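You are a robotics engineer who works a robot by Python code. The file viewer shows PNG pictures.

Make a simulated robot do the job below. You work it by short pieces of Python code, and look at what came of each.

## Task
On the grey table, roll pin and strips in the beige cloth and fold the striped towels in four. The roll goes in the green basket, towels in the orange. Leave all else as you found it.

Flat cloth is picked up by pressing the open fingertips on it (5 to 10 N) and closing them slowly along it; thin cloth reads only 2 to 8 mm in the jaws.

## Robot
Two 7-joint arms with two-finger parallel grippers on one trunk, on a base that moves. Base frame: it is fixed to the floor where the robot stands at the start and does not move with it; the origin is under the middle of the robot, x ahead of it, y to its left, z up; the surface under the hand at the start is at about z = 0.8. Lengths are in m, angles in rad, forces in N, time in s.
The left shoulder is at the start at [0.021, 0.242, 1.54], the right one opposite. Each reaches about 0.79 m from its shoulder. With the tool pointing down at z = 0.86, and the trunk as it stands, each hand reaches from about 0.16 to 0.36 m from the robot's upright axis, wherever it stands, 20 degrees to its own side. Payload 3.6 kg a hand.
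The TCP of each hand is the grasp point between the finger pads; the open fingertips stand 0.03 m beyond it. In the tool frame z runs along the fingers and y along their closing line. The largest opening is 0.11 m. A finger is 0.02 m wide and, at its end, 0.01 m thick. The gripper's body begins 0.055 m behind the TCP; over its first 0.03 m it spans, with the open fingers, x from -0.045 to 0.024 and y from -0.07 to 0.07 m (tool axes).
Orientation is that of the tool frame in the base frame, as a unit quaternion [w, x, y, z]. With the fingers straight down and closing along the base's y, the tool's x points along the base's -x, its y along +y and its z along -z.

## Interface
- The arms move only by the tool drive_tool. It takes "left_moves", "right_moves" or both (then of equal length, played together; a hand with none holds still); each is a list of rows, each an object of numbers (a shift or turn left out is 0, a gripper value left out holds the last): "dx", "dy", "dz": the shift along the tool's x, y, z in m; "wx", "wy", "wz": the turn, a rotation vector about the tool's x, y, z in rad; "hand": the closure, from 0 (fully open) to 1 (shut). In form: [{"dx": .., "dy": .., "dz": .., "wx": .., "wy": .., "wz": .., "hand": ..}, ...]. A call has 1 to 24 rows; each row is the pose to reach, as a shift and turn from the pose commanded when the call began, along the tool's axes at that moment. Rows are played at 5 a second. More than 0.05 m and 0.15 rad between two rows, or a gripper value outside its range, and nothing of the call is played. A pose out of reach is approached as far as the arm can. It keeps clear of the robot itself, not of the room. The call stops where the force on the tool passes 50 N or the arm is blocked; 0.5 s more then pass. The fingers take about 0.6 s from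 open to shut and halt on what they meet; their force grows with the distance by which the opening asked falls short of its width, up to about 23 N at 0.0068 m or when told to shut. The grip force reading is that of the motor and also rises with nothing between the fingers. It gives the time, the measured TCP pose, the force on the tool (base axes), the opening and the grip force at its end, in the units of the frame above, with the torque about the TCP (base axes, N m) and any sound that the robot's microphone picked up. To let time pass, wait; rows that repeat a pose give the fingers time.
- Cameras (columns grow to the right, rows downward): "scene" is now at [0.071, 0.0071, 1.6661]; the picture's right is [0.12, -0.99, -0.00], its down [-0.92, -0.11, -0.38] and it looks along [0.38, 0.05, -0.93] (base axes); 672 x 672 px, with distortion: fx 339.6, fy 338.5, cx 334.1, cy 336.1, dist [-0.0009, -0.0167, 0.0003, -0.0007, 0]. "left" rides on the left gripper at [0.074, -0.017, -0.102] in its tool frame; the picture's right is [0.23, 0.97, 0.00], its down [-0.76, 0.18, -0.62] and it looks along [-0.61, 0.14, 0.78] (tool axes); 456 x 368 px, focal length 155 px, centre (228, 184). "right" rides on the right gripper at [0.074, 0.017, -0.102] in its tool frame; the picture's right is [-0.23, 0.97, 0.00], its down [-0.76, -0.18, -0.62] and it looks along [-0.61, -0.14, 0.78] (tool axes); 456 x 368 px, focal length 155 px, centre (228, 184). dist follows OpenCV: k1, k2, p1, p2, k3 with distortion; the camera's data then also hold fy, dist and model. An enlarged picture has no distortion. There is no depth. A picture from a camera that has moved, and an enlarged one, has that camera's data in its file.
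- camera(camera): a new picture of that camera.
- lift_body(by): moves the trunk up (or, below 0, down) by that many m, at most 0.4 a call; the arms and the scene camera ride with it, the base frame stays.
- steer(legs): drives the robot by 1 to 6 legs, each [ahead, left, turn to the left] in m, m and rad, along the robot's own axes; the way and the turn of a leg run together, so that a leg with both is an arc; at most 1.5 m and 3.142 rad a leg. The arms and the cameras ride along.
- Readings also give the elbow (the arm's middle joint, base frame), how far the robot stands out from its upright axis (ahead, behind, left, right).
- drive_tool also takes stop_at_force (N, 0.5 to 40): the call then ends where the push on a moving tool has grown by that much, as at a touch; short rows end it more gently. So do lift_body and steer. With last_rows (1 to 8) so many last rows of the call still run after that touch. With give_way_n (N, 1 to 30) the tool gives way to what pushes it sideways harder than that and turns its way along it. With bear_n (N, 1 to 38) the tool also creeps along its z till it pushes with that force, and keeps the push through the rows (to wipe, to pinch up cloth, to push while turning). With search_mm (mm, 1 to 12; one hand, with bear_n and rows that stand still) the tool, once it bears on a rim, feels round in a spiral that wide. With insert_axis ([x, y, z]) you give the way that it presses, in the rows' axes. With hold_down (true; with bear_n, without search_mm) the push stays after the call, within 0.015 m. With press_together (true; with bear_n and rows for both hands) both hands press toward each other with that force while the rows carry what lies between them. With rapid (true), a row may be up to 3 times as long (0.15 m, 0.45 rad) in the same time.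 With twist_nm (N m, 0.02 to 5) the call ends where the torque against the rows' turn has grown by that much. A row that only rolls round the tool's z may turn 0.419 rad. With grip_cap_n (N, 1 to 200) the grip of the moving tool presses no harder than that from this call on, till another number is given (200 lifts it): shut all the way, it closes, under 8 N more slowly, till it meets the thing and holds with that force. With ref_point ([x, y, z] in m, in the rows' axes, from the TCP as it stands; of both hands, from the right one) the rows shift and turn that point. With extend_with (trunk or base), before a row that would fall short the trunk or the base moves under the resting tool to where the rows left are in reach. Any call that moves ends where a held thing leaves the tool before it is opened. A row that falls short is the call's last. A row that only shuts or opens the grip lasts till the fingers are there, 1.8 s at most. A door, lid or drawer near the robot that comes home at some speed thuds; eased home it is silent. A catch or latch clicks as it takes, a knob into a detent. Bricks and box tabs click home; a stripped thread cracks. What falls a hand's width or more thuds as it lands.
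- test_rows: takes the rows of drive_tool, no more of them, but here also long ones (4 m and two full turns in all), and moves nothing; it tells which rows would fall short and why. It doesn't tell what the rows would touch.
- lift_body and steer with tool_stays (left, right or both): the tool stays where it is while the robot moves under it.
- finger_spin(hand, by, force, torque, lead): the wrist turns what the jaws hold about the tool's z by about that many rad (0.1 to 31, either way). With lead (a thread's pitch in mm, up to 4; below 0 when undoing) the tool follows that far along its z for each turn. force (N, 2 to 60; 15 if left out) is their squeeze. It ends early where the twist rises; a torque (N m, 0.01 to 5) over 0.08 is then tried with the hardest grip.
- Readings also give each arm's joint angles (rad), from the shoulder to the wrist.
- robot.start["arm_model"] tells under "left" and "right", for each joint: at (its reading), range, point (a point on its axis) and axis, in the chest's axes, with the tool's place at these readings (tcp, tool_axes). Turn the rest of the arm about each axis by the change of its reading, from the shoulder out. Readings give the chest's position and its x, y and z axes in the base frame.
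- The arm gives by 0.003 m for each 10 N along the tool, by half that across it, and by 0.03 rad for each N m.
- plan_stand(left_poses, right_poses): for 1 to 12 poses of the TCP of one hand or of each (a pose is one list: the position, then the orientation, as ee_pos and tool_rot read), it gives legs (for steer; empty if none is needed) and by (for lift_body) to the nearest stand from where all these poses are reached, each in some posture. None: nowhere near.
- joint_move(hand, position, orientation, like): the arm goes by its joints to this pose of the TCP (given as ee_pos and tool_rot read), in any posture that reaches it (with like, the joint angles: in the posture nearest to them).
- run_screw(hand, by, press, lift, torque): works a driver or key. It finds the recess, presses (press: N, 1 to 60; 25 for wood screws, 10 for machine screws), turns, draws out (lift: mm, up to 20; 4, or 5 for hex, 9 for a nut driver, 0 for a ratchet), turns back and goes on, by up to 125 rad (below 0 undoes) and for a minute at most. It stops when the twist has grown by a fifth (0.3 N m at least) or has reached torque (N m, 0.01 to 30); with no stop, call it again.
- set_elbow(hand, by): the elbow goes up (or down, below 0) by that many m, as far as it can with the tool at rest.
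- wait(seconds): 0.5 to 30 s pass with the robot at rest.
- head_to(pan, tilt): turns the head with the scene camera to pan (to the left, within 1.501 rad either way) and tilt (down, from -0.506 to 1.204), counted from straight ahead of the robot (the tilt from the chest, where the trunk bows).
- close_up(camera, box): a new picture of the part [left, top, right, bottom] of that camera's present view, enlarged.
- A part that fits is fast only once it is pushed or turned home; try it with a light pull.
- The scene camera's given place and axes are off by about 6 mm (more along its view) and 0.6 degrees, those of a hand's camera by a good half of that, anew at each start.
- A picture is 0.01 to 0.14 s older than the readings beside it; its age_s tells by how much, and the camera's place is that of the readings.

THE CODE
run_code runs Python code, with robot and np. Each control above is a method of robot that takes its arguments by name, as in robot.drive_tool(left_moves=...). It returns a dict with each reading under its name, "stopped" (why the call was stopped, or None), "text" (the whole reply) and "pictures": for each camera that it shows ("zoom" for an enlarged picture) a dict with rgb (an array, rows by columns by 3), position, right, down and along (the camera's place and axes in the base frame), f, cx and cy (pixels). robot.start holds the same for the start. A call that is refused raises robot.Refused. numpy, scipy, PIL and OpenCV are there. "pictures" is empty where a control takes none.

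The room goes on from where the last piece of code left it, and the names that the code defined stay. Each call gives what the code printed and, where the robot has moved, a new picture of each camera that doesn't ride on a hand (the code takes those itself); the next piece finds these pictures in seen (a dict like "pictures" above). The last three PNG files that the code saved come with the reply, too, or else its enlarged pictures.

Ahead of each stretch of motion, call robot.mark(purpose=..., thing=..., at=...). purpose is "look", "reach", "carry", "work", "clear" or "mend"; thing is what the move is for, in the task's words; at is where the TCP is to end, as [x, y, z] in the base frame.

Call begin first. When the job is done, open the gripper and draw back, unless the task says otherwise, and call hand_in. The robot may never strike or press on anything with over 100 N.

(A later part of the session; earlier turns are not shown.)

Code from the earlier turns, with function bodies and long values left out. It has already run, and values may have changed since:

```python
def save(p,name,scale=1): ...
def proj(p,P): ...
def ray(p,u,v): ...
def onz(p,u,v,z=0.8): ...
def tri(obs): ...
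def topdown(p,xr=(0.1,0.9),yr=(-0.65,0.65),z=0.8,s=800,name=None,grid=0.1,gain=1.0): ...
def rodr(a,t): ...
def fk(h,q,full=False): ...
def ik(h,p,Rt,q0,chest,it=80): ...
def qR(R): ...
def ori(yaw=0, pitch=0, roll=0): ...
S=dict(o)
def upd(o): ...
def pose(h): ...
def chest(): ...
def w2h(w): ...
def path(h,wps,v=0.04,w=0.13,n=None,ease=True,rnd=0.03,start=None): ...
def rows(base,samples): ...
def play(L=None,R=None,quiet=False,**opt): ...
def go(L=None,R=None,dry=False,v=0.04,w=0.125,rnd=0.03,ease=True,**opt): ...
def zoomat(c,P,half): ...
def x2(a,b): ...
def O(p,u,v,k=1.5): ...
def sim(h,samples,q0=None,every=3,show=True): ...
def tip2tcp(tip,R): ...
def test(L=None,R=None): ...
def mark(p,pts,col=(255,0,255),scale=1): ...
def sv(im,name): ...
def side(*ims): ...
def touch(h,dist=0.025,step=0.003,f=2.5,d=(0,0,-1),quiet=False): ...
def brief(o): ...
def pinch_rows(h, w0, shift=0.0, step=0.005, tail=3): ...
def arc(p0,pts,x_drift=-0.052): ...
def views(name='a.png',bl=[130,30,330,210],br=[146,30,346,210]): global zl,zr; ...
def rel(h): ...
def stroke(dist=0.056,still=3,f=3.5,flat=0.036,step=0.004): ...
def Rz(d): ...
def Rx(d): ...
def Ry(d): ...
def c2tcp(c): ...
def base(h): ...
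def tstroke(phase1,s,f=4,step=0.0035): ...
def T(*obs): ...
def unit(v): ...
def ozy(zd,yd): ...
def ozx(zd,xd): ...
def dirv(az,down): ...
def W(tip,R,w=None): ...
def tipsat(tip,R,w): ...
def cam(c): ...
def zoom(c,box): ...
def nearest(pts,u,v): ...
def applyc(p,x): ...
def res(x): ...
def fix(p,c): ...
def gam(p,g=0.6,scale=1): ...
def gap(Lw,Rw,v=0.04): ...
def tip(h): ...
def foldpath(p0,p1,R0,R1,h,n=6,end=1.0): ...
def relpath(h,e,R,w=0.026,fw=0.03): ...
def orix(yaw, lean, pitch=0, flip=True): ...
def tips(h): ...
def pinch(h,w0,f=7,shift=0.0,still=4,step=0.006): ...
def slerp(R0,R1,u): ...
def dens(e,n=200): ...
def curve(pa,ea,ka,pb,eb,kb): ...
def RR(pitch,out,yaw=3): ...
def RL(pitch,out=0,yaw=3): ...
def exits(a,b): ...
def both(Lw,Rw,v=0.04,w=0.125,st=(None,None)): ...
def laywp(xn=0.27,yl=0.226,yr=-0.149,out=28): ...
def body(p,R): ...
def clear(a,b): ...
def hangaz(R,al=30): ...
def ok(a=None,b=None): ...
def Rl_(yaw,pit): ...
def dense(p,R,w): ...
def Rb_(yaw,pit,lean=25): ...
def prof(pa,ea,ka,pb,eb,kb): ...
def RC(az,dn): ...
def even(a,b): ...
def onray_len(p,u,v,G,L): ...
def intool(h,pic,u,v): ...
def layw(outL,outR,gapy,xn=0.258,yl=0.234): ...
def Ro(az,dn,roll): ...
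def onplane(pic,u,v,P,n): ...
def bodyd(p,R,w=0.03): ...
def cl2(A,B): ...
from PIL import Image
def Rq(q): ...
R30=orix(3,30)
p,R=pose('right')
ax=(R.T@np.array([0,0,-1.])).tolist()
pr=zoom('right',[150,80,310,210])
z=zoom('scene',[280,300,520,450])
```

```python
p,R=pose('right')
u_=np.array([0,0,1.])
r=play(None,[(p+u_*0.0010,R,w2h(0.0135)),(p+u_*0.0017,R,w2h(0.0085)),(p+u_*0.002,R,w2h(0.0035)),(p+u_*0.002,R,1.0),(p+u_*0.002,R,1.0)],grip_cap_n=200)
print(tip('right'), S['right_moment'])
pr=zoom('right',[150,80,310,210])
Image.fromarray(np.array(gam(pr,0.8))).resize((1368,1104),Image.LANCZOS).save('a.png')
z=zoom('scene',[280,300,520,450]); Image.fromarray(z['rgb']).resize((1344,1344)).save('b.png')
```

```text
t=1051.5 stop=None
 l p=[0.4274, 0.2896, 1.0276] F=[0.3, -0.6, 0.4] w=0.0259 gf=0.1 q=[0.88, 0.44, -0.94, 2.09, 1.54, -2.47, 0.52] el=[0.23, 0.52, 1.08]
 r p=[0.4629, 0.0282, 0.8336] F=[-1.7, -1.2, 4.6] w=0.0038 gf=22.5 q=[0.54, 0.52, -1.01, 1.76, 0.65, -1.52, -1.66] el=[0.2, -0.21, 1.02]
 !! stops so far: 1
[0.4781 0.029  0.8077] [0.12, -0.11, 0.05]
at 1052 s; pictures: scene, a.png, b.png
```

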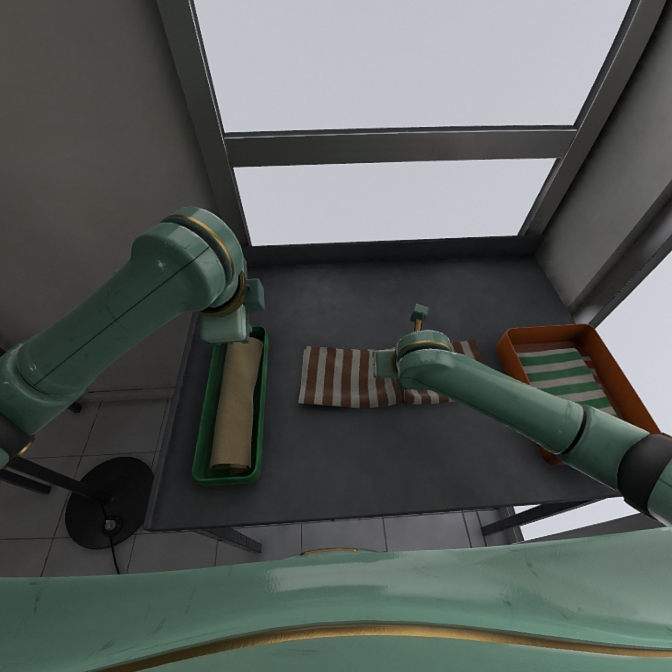

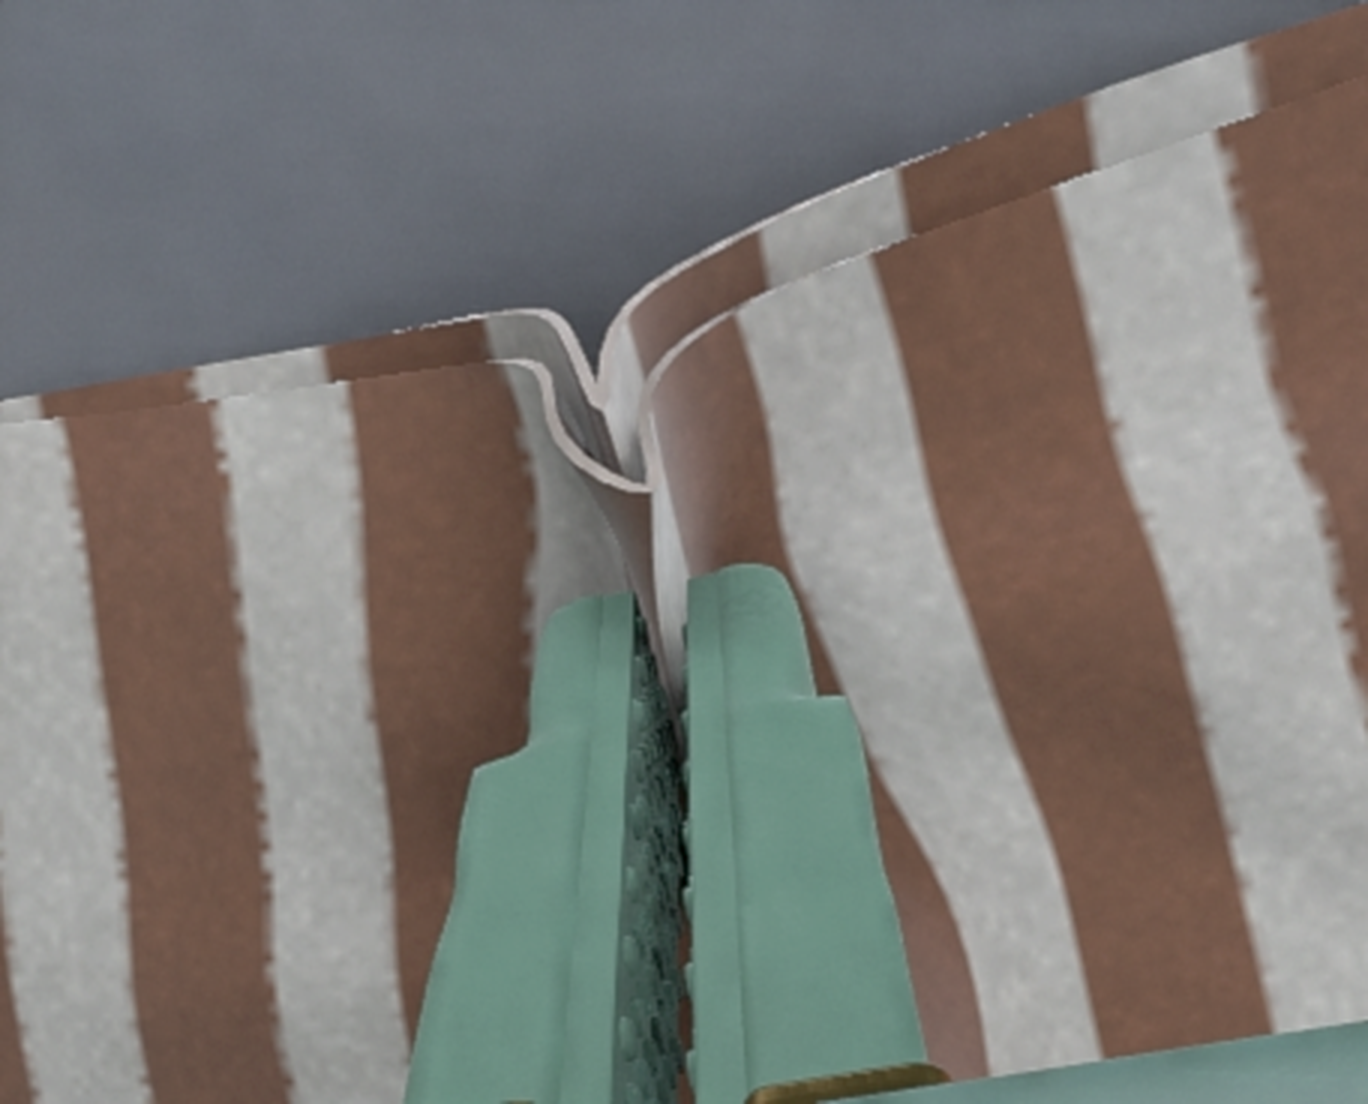

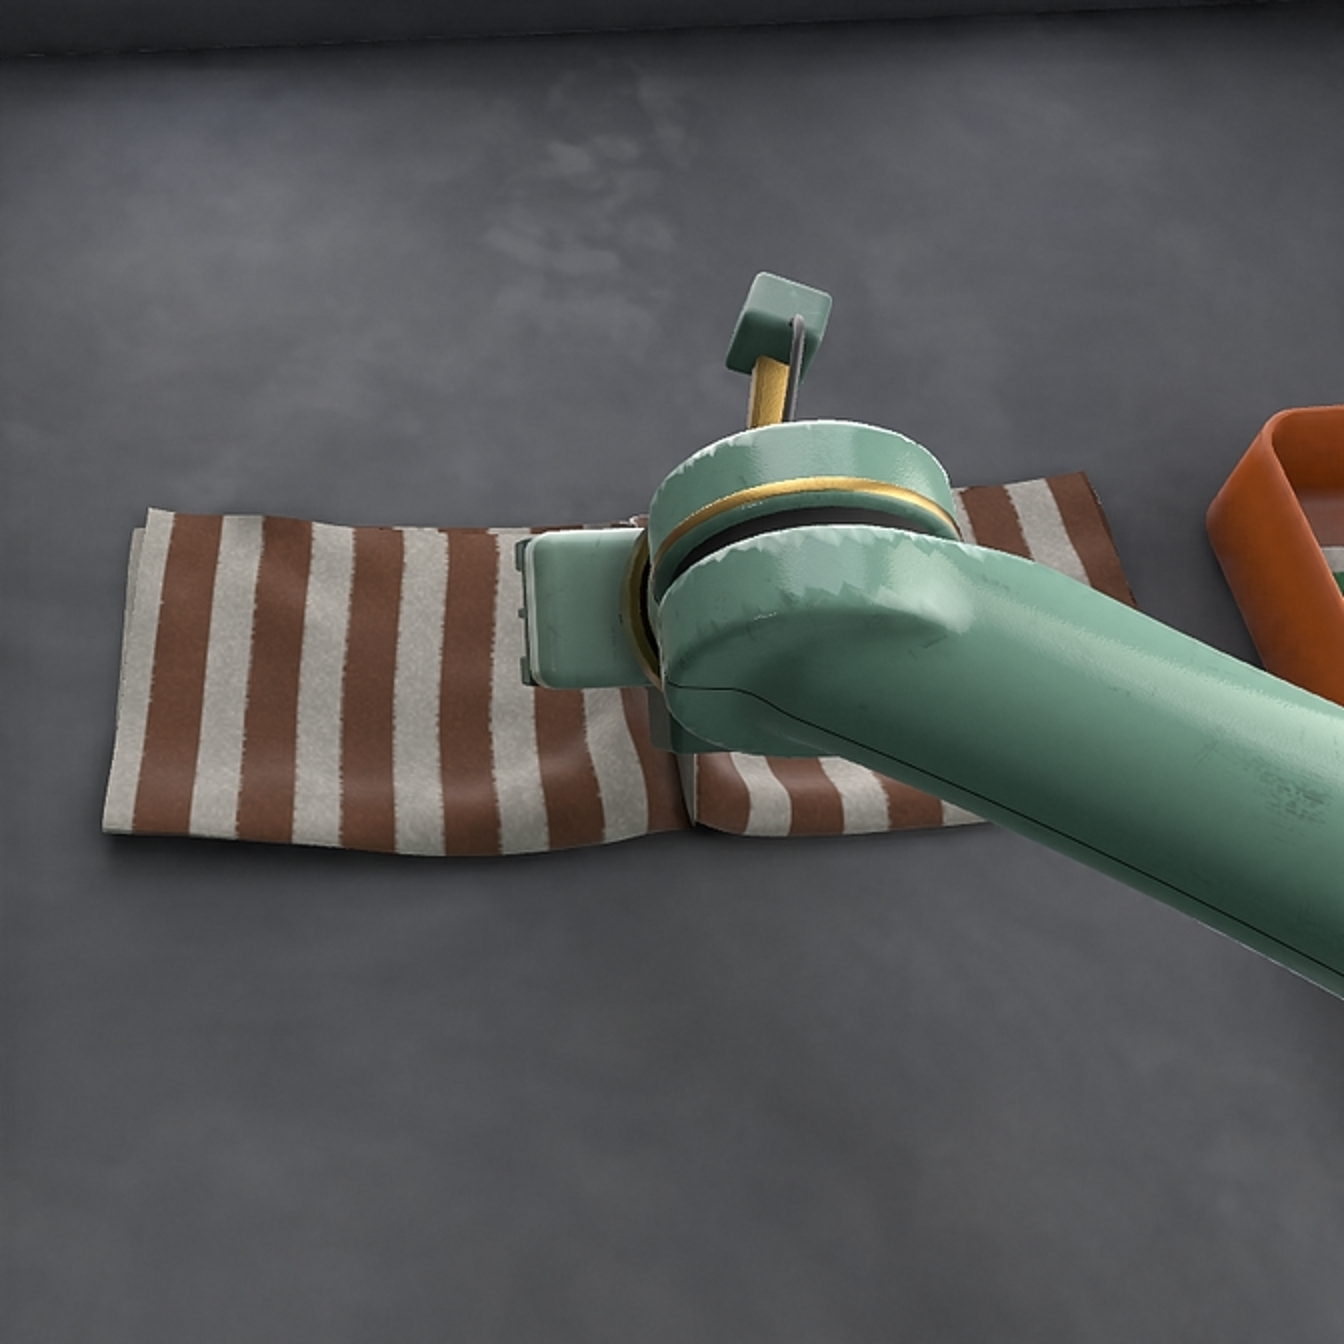

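```python
robot.mark(purpose="mend",thing="brown striped towel",at=[0.465,0.029,0.893])
tp=tip('right')
b=path('right',[W([tp[0]+0.002,0.029,0.868],R30)],v=0.014)
r=play(None,b)
print(tip('right'))
pr=zoom('right',[120,60,340,235])
Image.fromarray(np.array(gam(pr,0.8))).resize((1368,1104),Image.LANCZOS).save('a.png')
z=zoom('scene',[280,300,520,450]); Image.fromarray(z['rgb']).resize((1344,1344)).save('b.png')
pl=cam('left');Image.fromarray(np.array(gam(pl,0.7))).resize((1368,1104),Image.LANCZOS).save('c.png')
```

```text
t=1053.0 stop=None
 l p=[0.4277, 0.2896, 1.0275] F=[0.3, -0.5, 0.5] w=0.0259 gf=0.1 q=[0.88, 0.44, -0.94, 2.09, 1.54, -2.47, 0.52] el=[0.23, 0.52, 1.08]
 r p=[0.4654, 0.0277, 0.8926] F=[-1.0, -0.7, 0.5] w=0.0038 gf=23.0 q=[0.59, 0.54, -0.95, 1.9, 0.83, -1.75, -1.61] el=[0.21, -0.22, 1.03]
 !! stops so far: 1
[0.4803 0.0284 0.8666]
at 1053 s; pictures: scene, a.png, b.png, c.png
```

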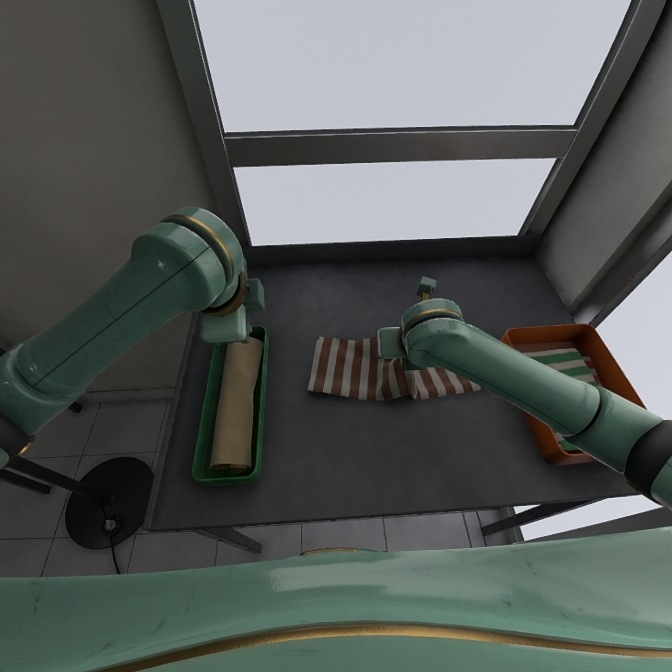

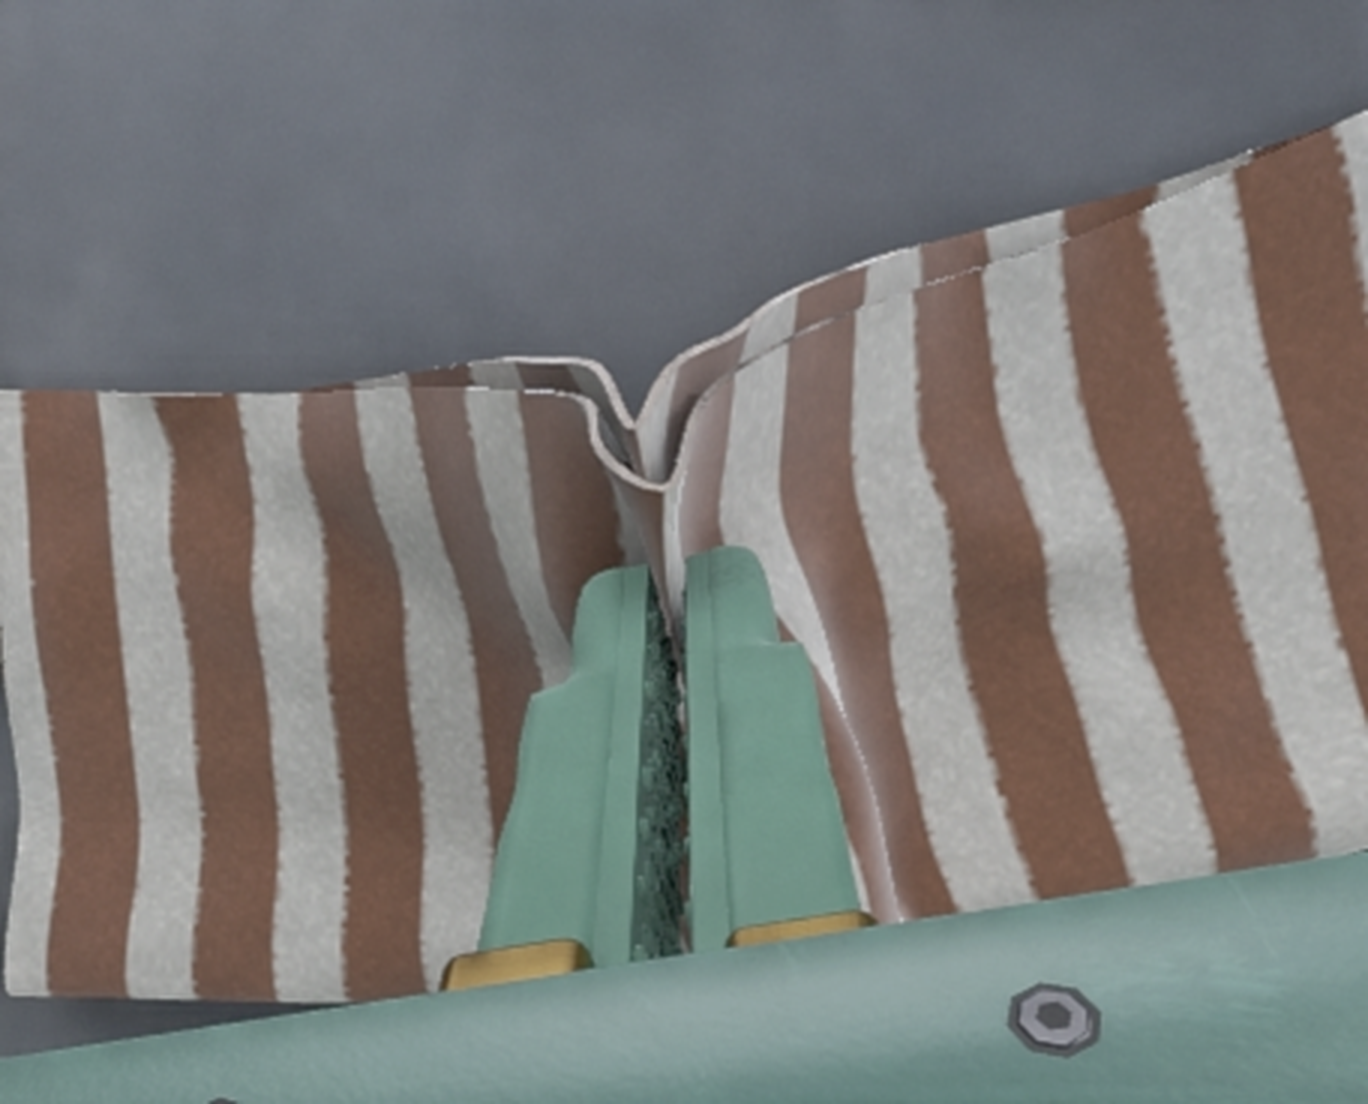

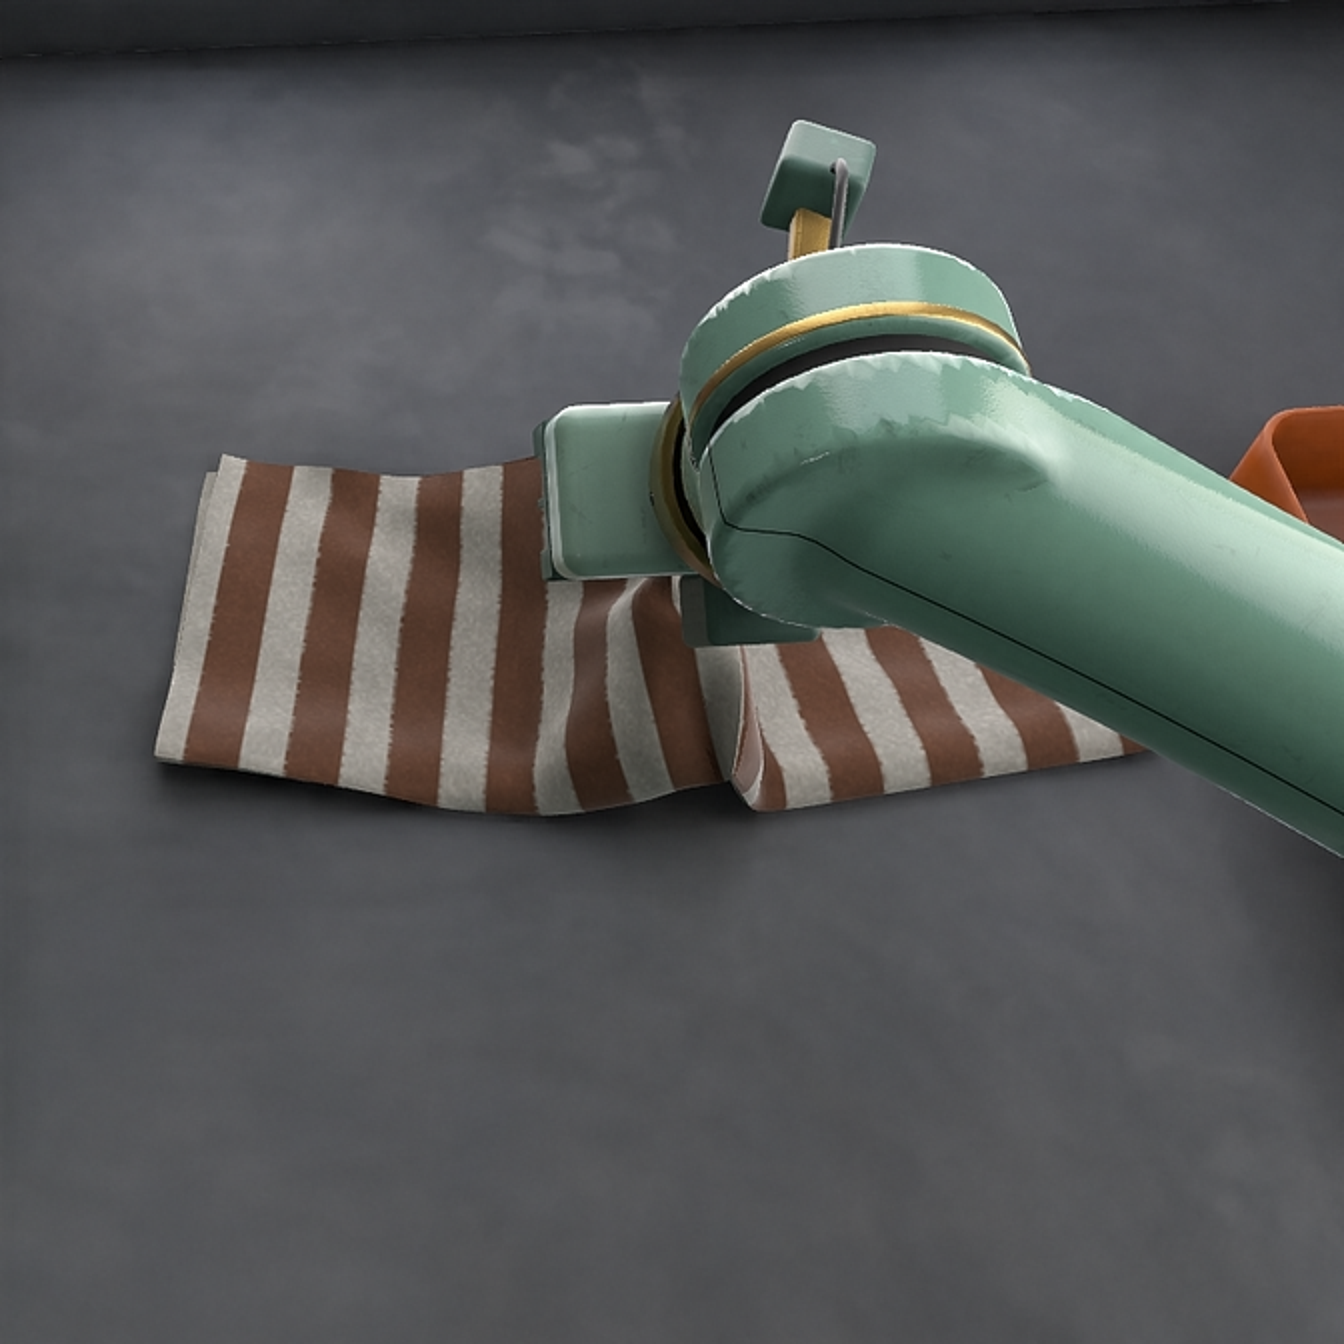

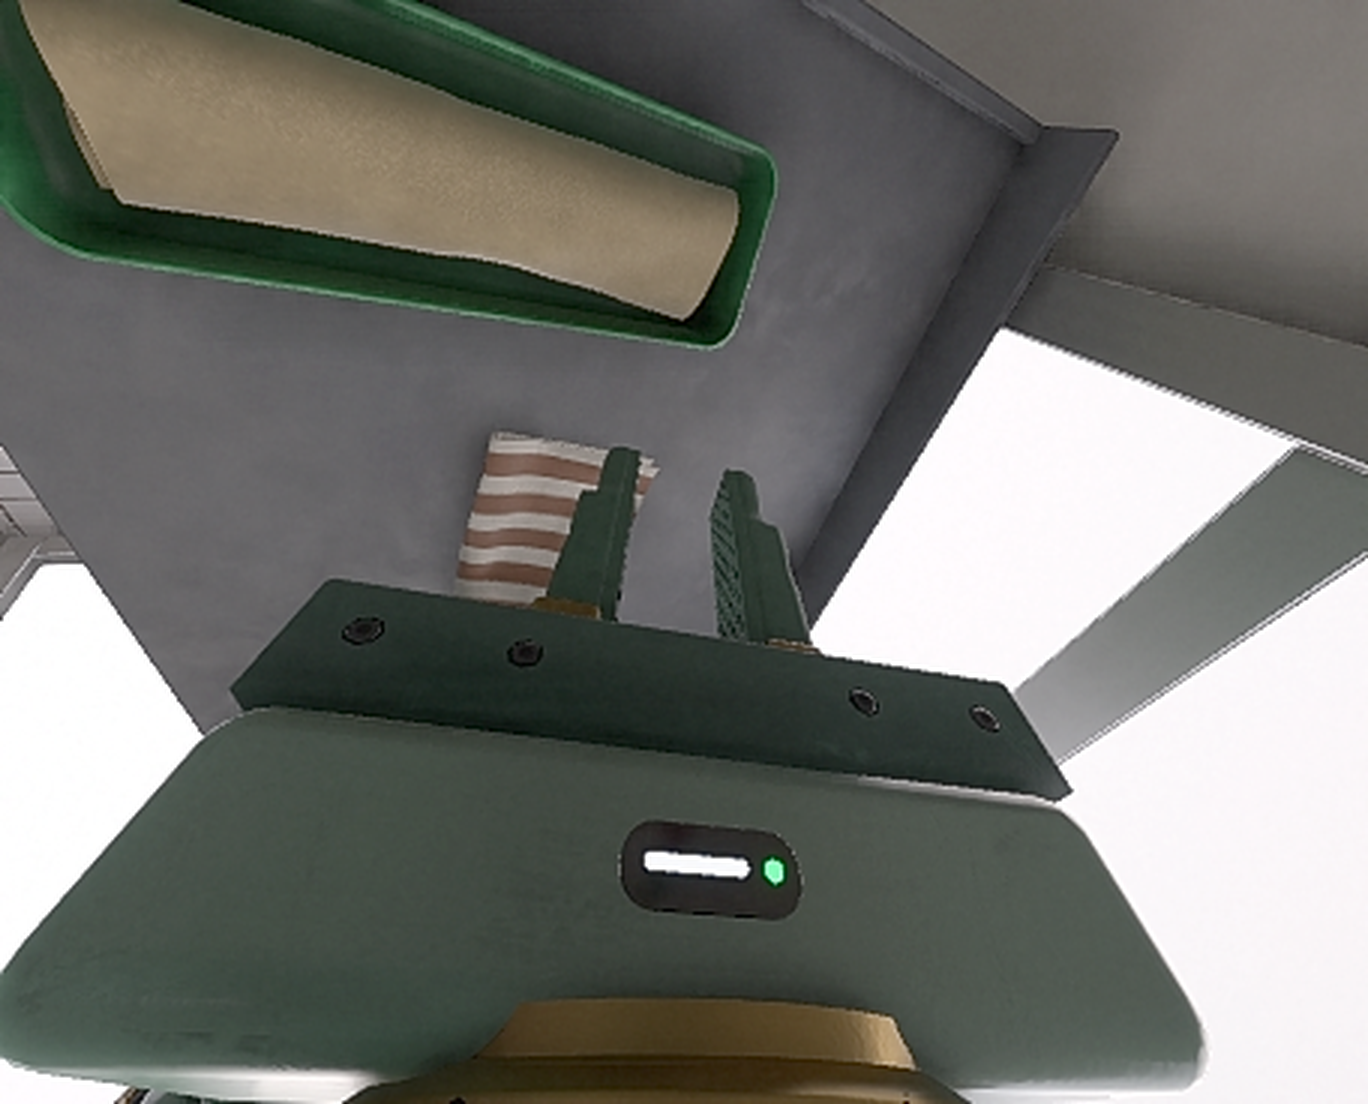

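```python
Rc=Rl_(-86,32)
b=path('right',[W([0.485,0.03,0.98],R30),W([0.50,0.018,1.065],slerp(R30,Rc,0.08)),W([0.548,-0.15,1.088],slerp(R30,Rc,0.6)),W([0.587,-0.293,1.075],Rc)],v=0.022,w=0.1)
t=ok(None,b);print(len(b),t)
q,ey=sim('right',b,every=4)
print(ey[:,1].min())
```

```text
28 every row is in reach
r 0 [0.466 0.028 0.903] el [ 0.22 -0.22  1.03] q [ 0.6   0.54 -0.94  1.92  0.86 -1.79 -1.6 ] err 0.0002
r 4 [0.469 0.029 0.977] el [ 0.24 -0.21  1.05] q [ 0.69  0.53 -0.85  2.05  1.11 -2.08 -1.47] err 0.0000
r 8 [0.479 0.022 1.059] el [ 0.27 -0.21  1.08] q [ 0.85  0.51 -0.78  2.11  1.44 -2.41 -1.19] err 0.0000
r 12 [ 0.497 -0.026  1.096] el [ 0.28 -0.23  1.1 ] q [ 0.9   0.59 -0.71  2.13  1.5  -2.48 -0.95] err 0.0000
r 16 [ 0.518 -0.098  1.105] el [ 0.26 -0.26  1.1 ] q [ 0.85  0.69 -0.6   2.1   1.38 -2.43 -0.78] err 0.0000
r 20 [ 0.54  -0.173  1.107] el [ 0.24 -0.28  1.11] q [ 0.8   0.76 -0.5   1.99  1.23 -2.34 -0.63] err 0.0000
r 24 [ 0.563 -0.248  1.1  ] el [ 0.24 -0.29  1.11] q [ 0.79  0.79 -0.43  1.81  1.07 -2.21 -0.53] err 0.0000
r 27 [ 0.572 -0.278  1.096] el [ 0.24 -0.29  1.11] q [ 0.8   0.79 -0.41  1.71  1.01 -2.16 -0.48] err 0.0001
-0.2892436810480809
at 1053 s; pictures: scene
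```

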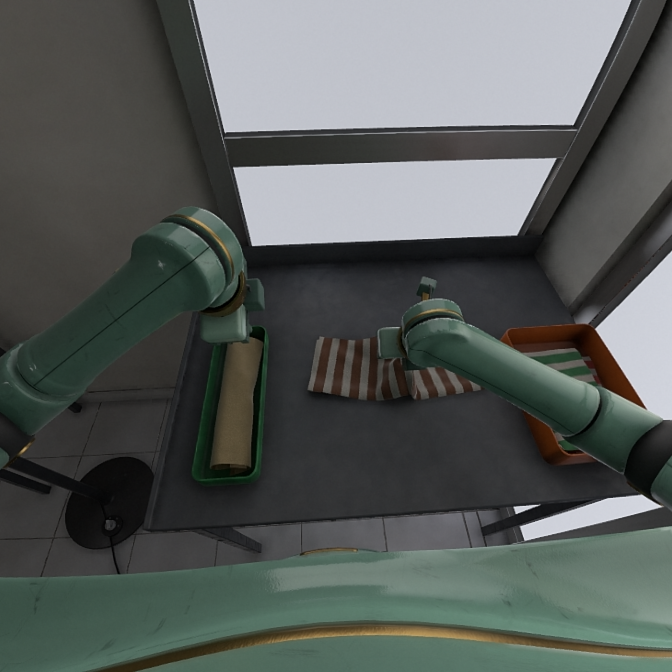

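```python
robot.mark(purpose="carry",thing="brown striped towel",at=[float(v) for v in b[-1][0]])
r=play(None,b)
print(tip('right'))
pr=cam('right')
Image.fromarray(np.array(gam(pr,0.7))).resize((1368,1104),Image.LANCZOS).save('a.png')
z=zoomat('scene',[0.57,-0.27,0.96],85); Image.fromarray(np.array(gam(z,0.75))).resize((1344,1344)).save('b.png')
```

```text
t=1059.6 stop=None
 l p=[0.4278, 0.2894, 1.0274] F=[0.4, -0.3, 0.3] w=0.0259 gf=0.1 q=[0.88, 0.44, -0.94, 2.09, 1.54, -2.47, 0.52] el=[0.23, 0.52, 1.08]
 r p=[0.5724, -0.2779, 1.0969] F=[-0.9, -0.2, 0.8] w=0.0035 gf=23.1 q=[0.82, 0.81, -0.44, 1.71, 1.03, -2.16, -0.46] el=[0.24, -0.29, 1.12]
 !! stops so far: 1
[ 0.587  -0.2929  1.0754]
at 1061 s; pictures: scene, a.png, b.png
```

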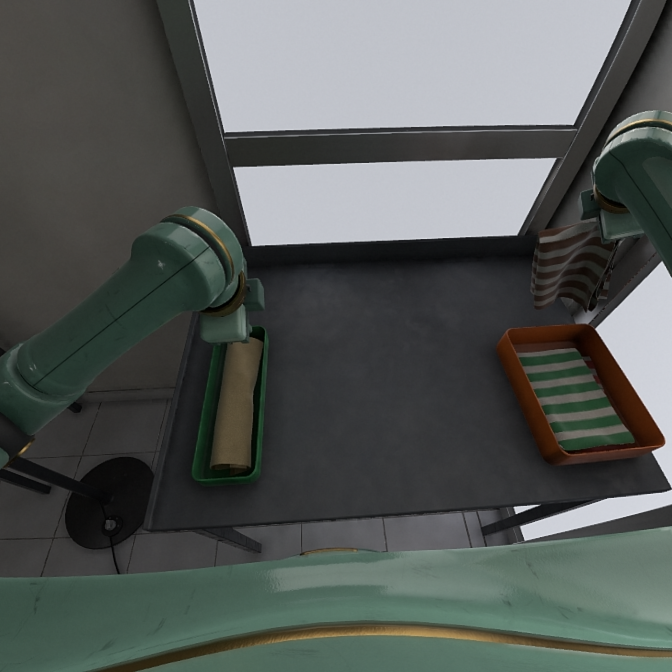

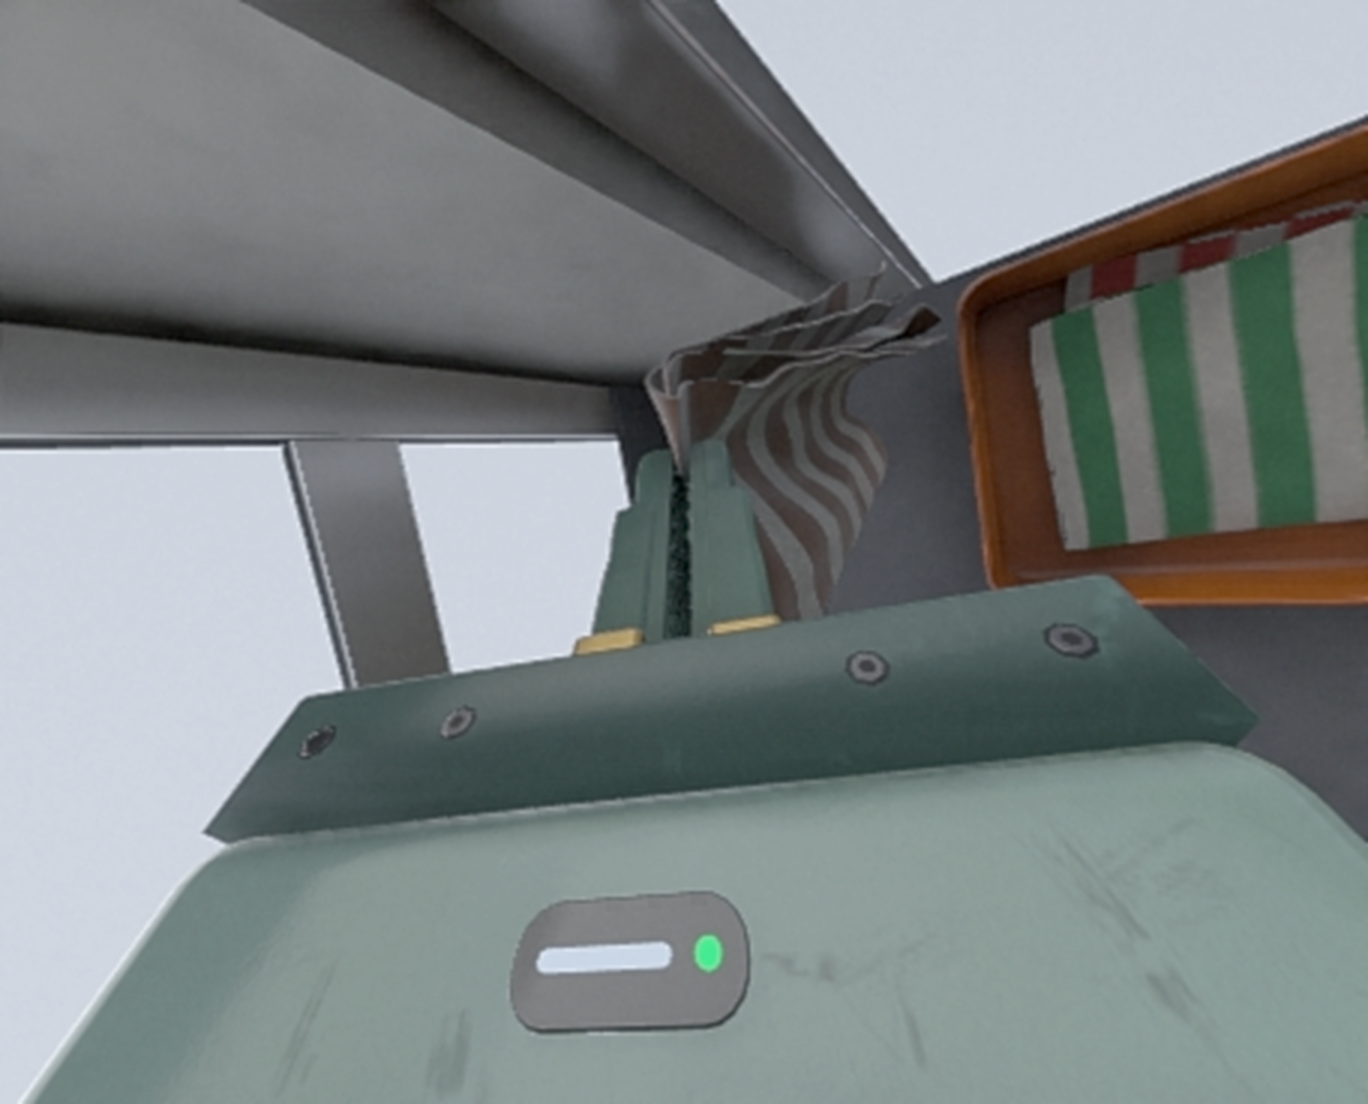

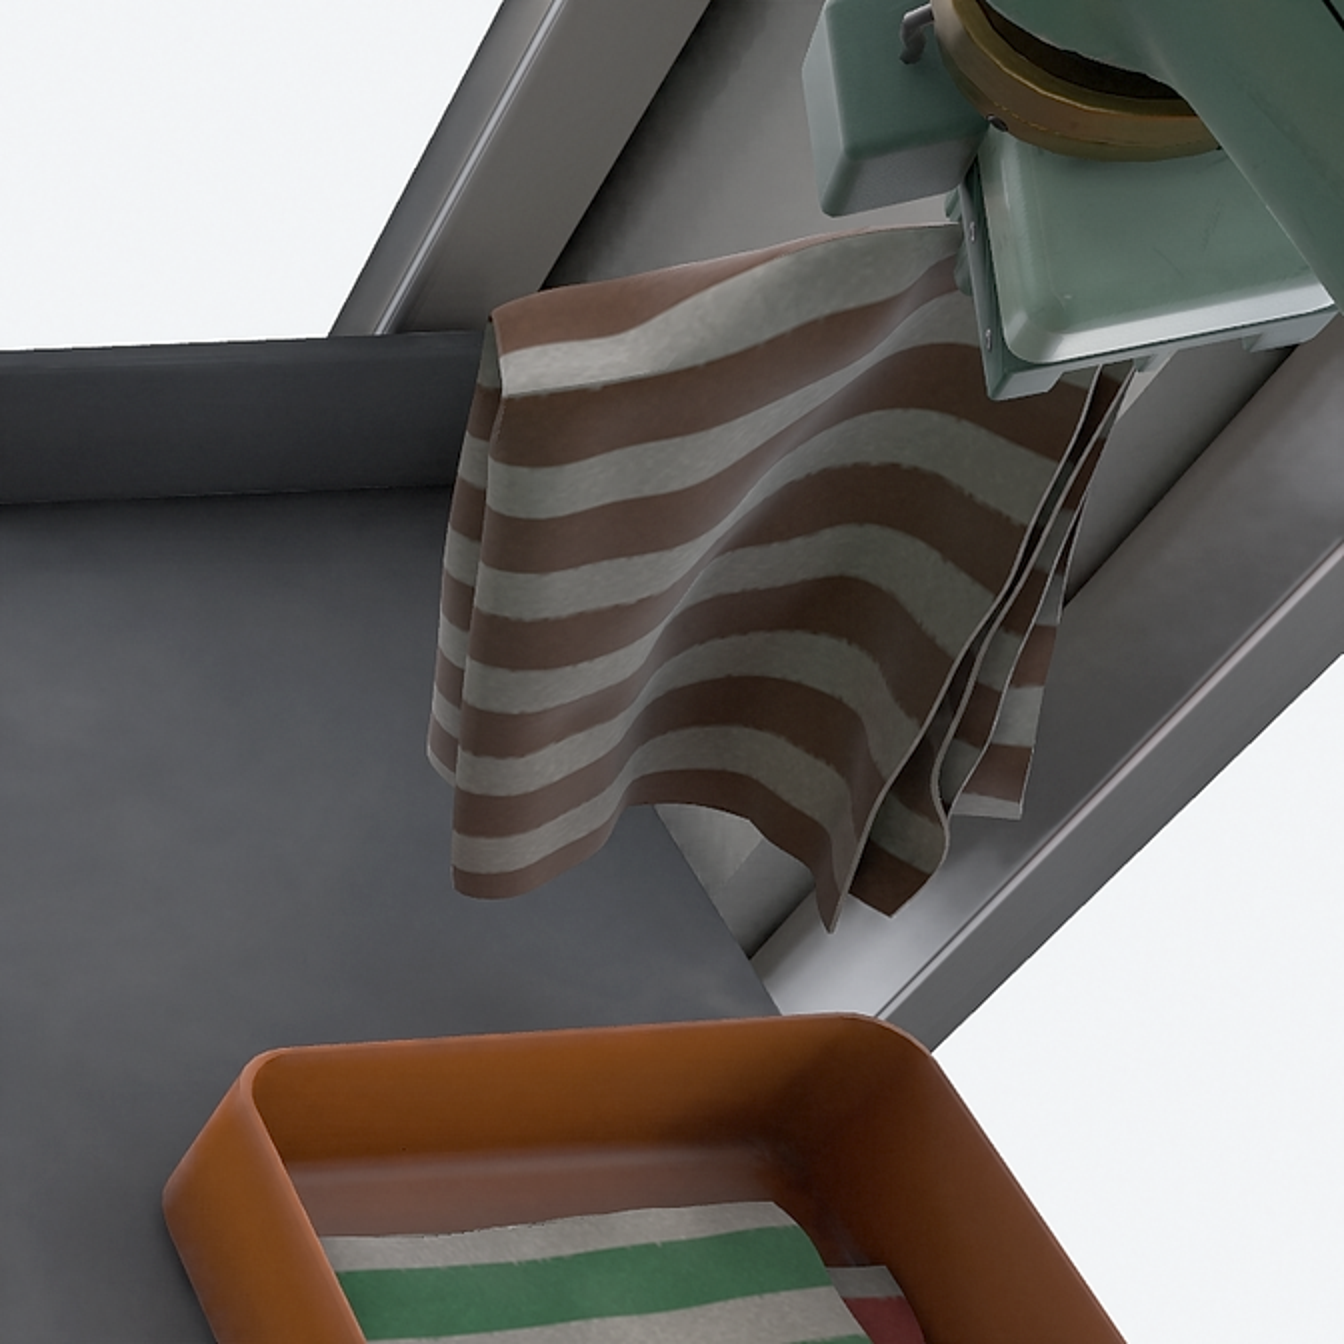

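```python
z1=zoom('scene',[515,215,575,275]); z2=zoom('scene',[515,265,575,325])
Image.fromarray(np.hstack([np.array(gam(z1,0.6)),np.array(gam(z2,0.6))])).resize((1792,896)).save('a.png')
z3=zoom('right',[205,70,335,215])
Image.fromarray(np.array(gam(z3,0.6))).resize((1368,1104),Image.LANCZOS).save('b.png')
```

```text
at 1061 s; pictures: a.png, b.png
```

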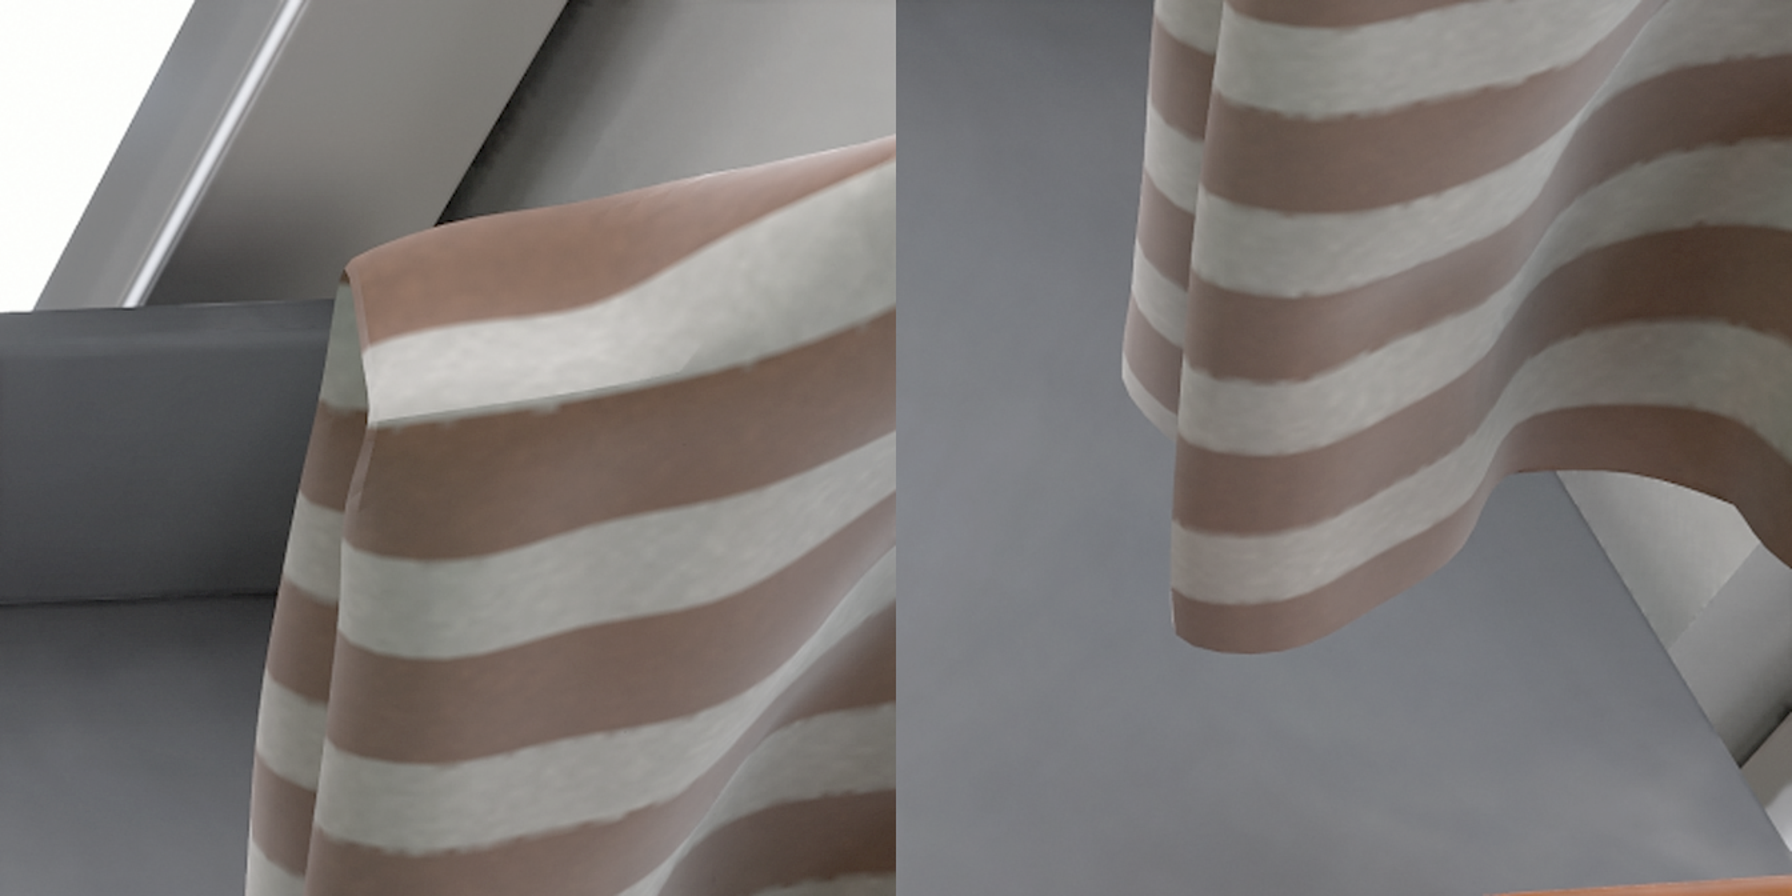

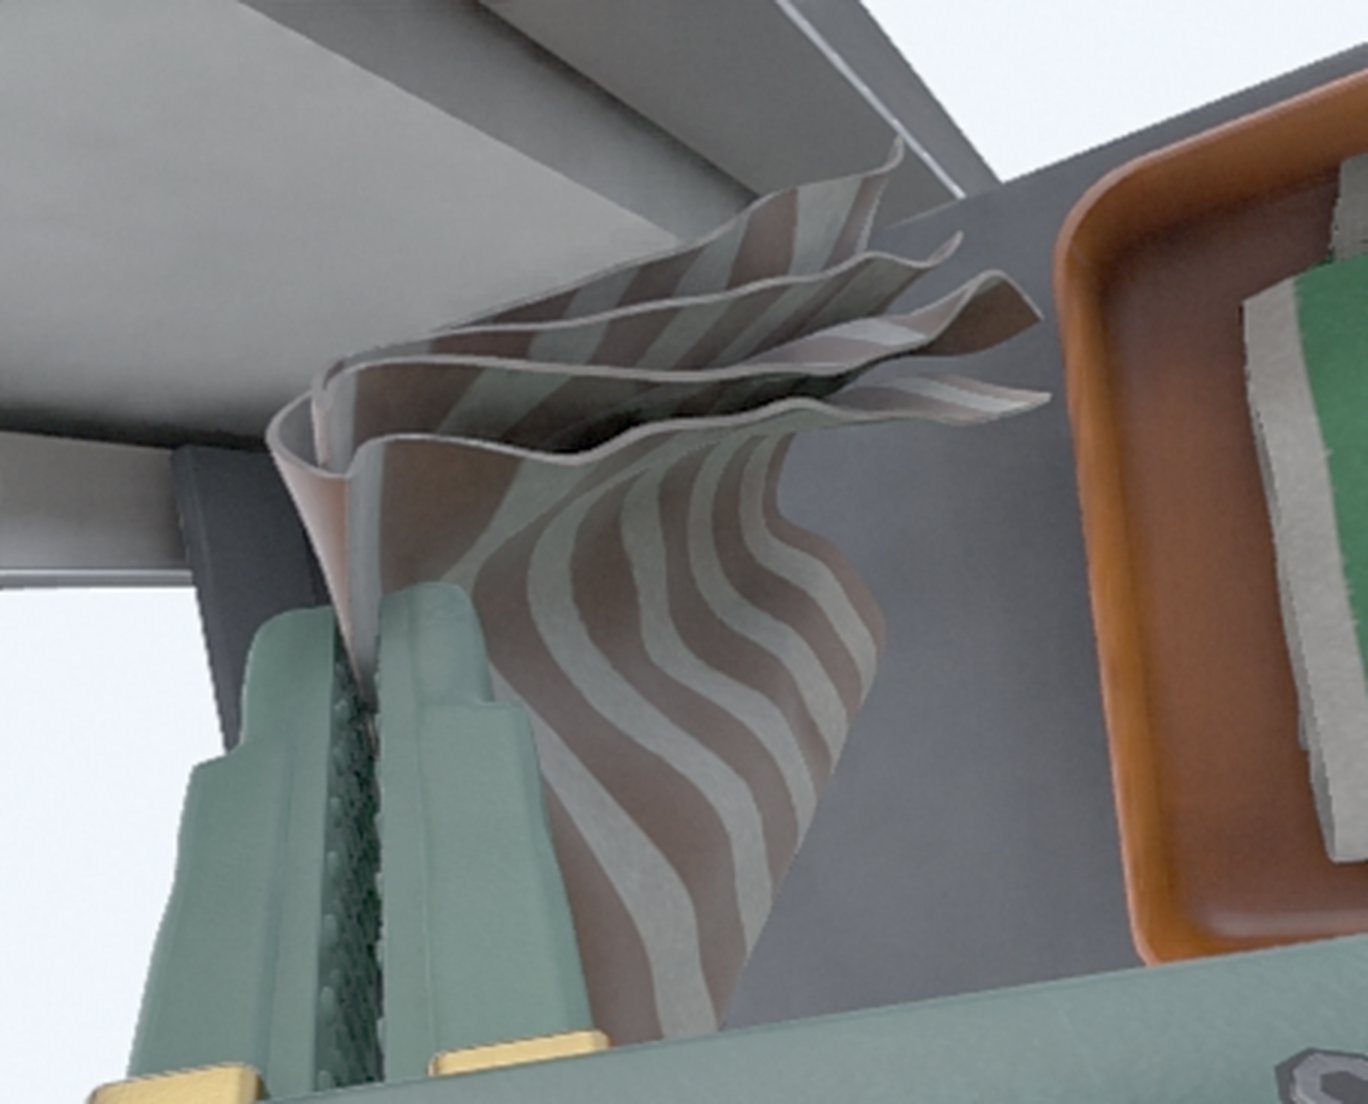

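```python
G=tip('right')
print('fold near',onray_len(z,455,890,G,0.213) if False else onray_len(z,455/2,890/2,G,0.213))
print('fold far',onray_len(z,432/2,762/2,G,0.213))
print('crest',onray_len(z,500/2,398/2,G,0.098),onray_len(z,492/2,316/2,G,0.098))
T((z,831,932,2),(z3,1049,397,3))
T((z,893,916,2),(z3,1042,318,3))
T((z,1021,818,2),(z3,897,137,3))
for u,v in ((262,1052),(870,1016)): print(onz(z,u/2,v/2,0.855))
topdown(zoom('scene',[480,300,672,492]),(0.25,0.6),(-0.45,-0.15),0.815,3000,name='a.png',grid=0.02,gain=1.5)
topdown(zoom('scene',[480,300,672,492]),(0.25,0.6),(-0.45,-0.15),0.855,3000,name='b.png',grid=0.02,gain=1.5)
```

```text
fold near [array([ 0.4422, -0.1439,  1.0285]), array([ 0.585 , -0.2733,  0.8633])]
fold far [array([ 0.4514, -0.13  ,  1.0546]), array([ 0.6301, -0.2802,  0.8672])]
crest [array([ 0.6019, -0.2134,  1.0191]), array([ 0.6019, -0.2134,  1.0191])] [array([ 0.6129, -0.2081,  1.0337]), array([ 0.6169, -0.211 ,  1.0307])]
[ 0.5351 -0.3316  0.906 ] [0.0002 0.0002]
[ 0.5358 -0.3456  0.9109] [0.0011 0.0011]
[ 0.5593 -0.384   0.9211] [0.0027 0.0027]
[ 0.534  -0.2078  0.855 ]
[ 0.5482 -0.3787  0.855 ]
at 1061 s; pictures: a.png, b.png
```

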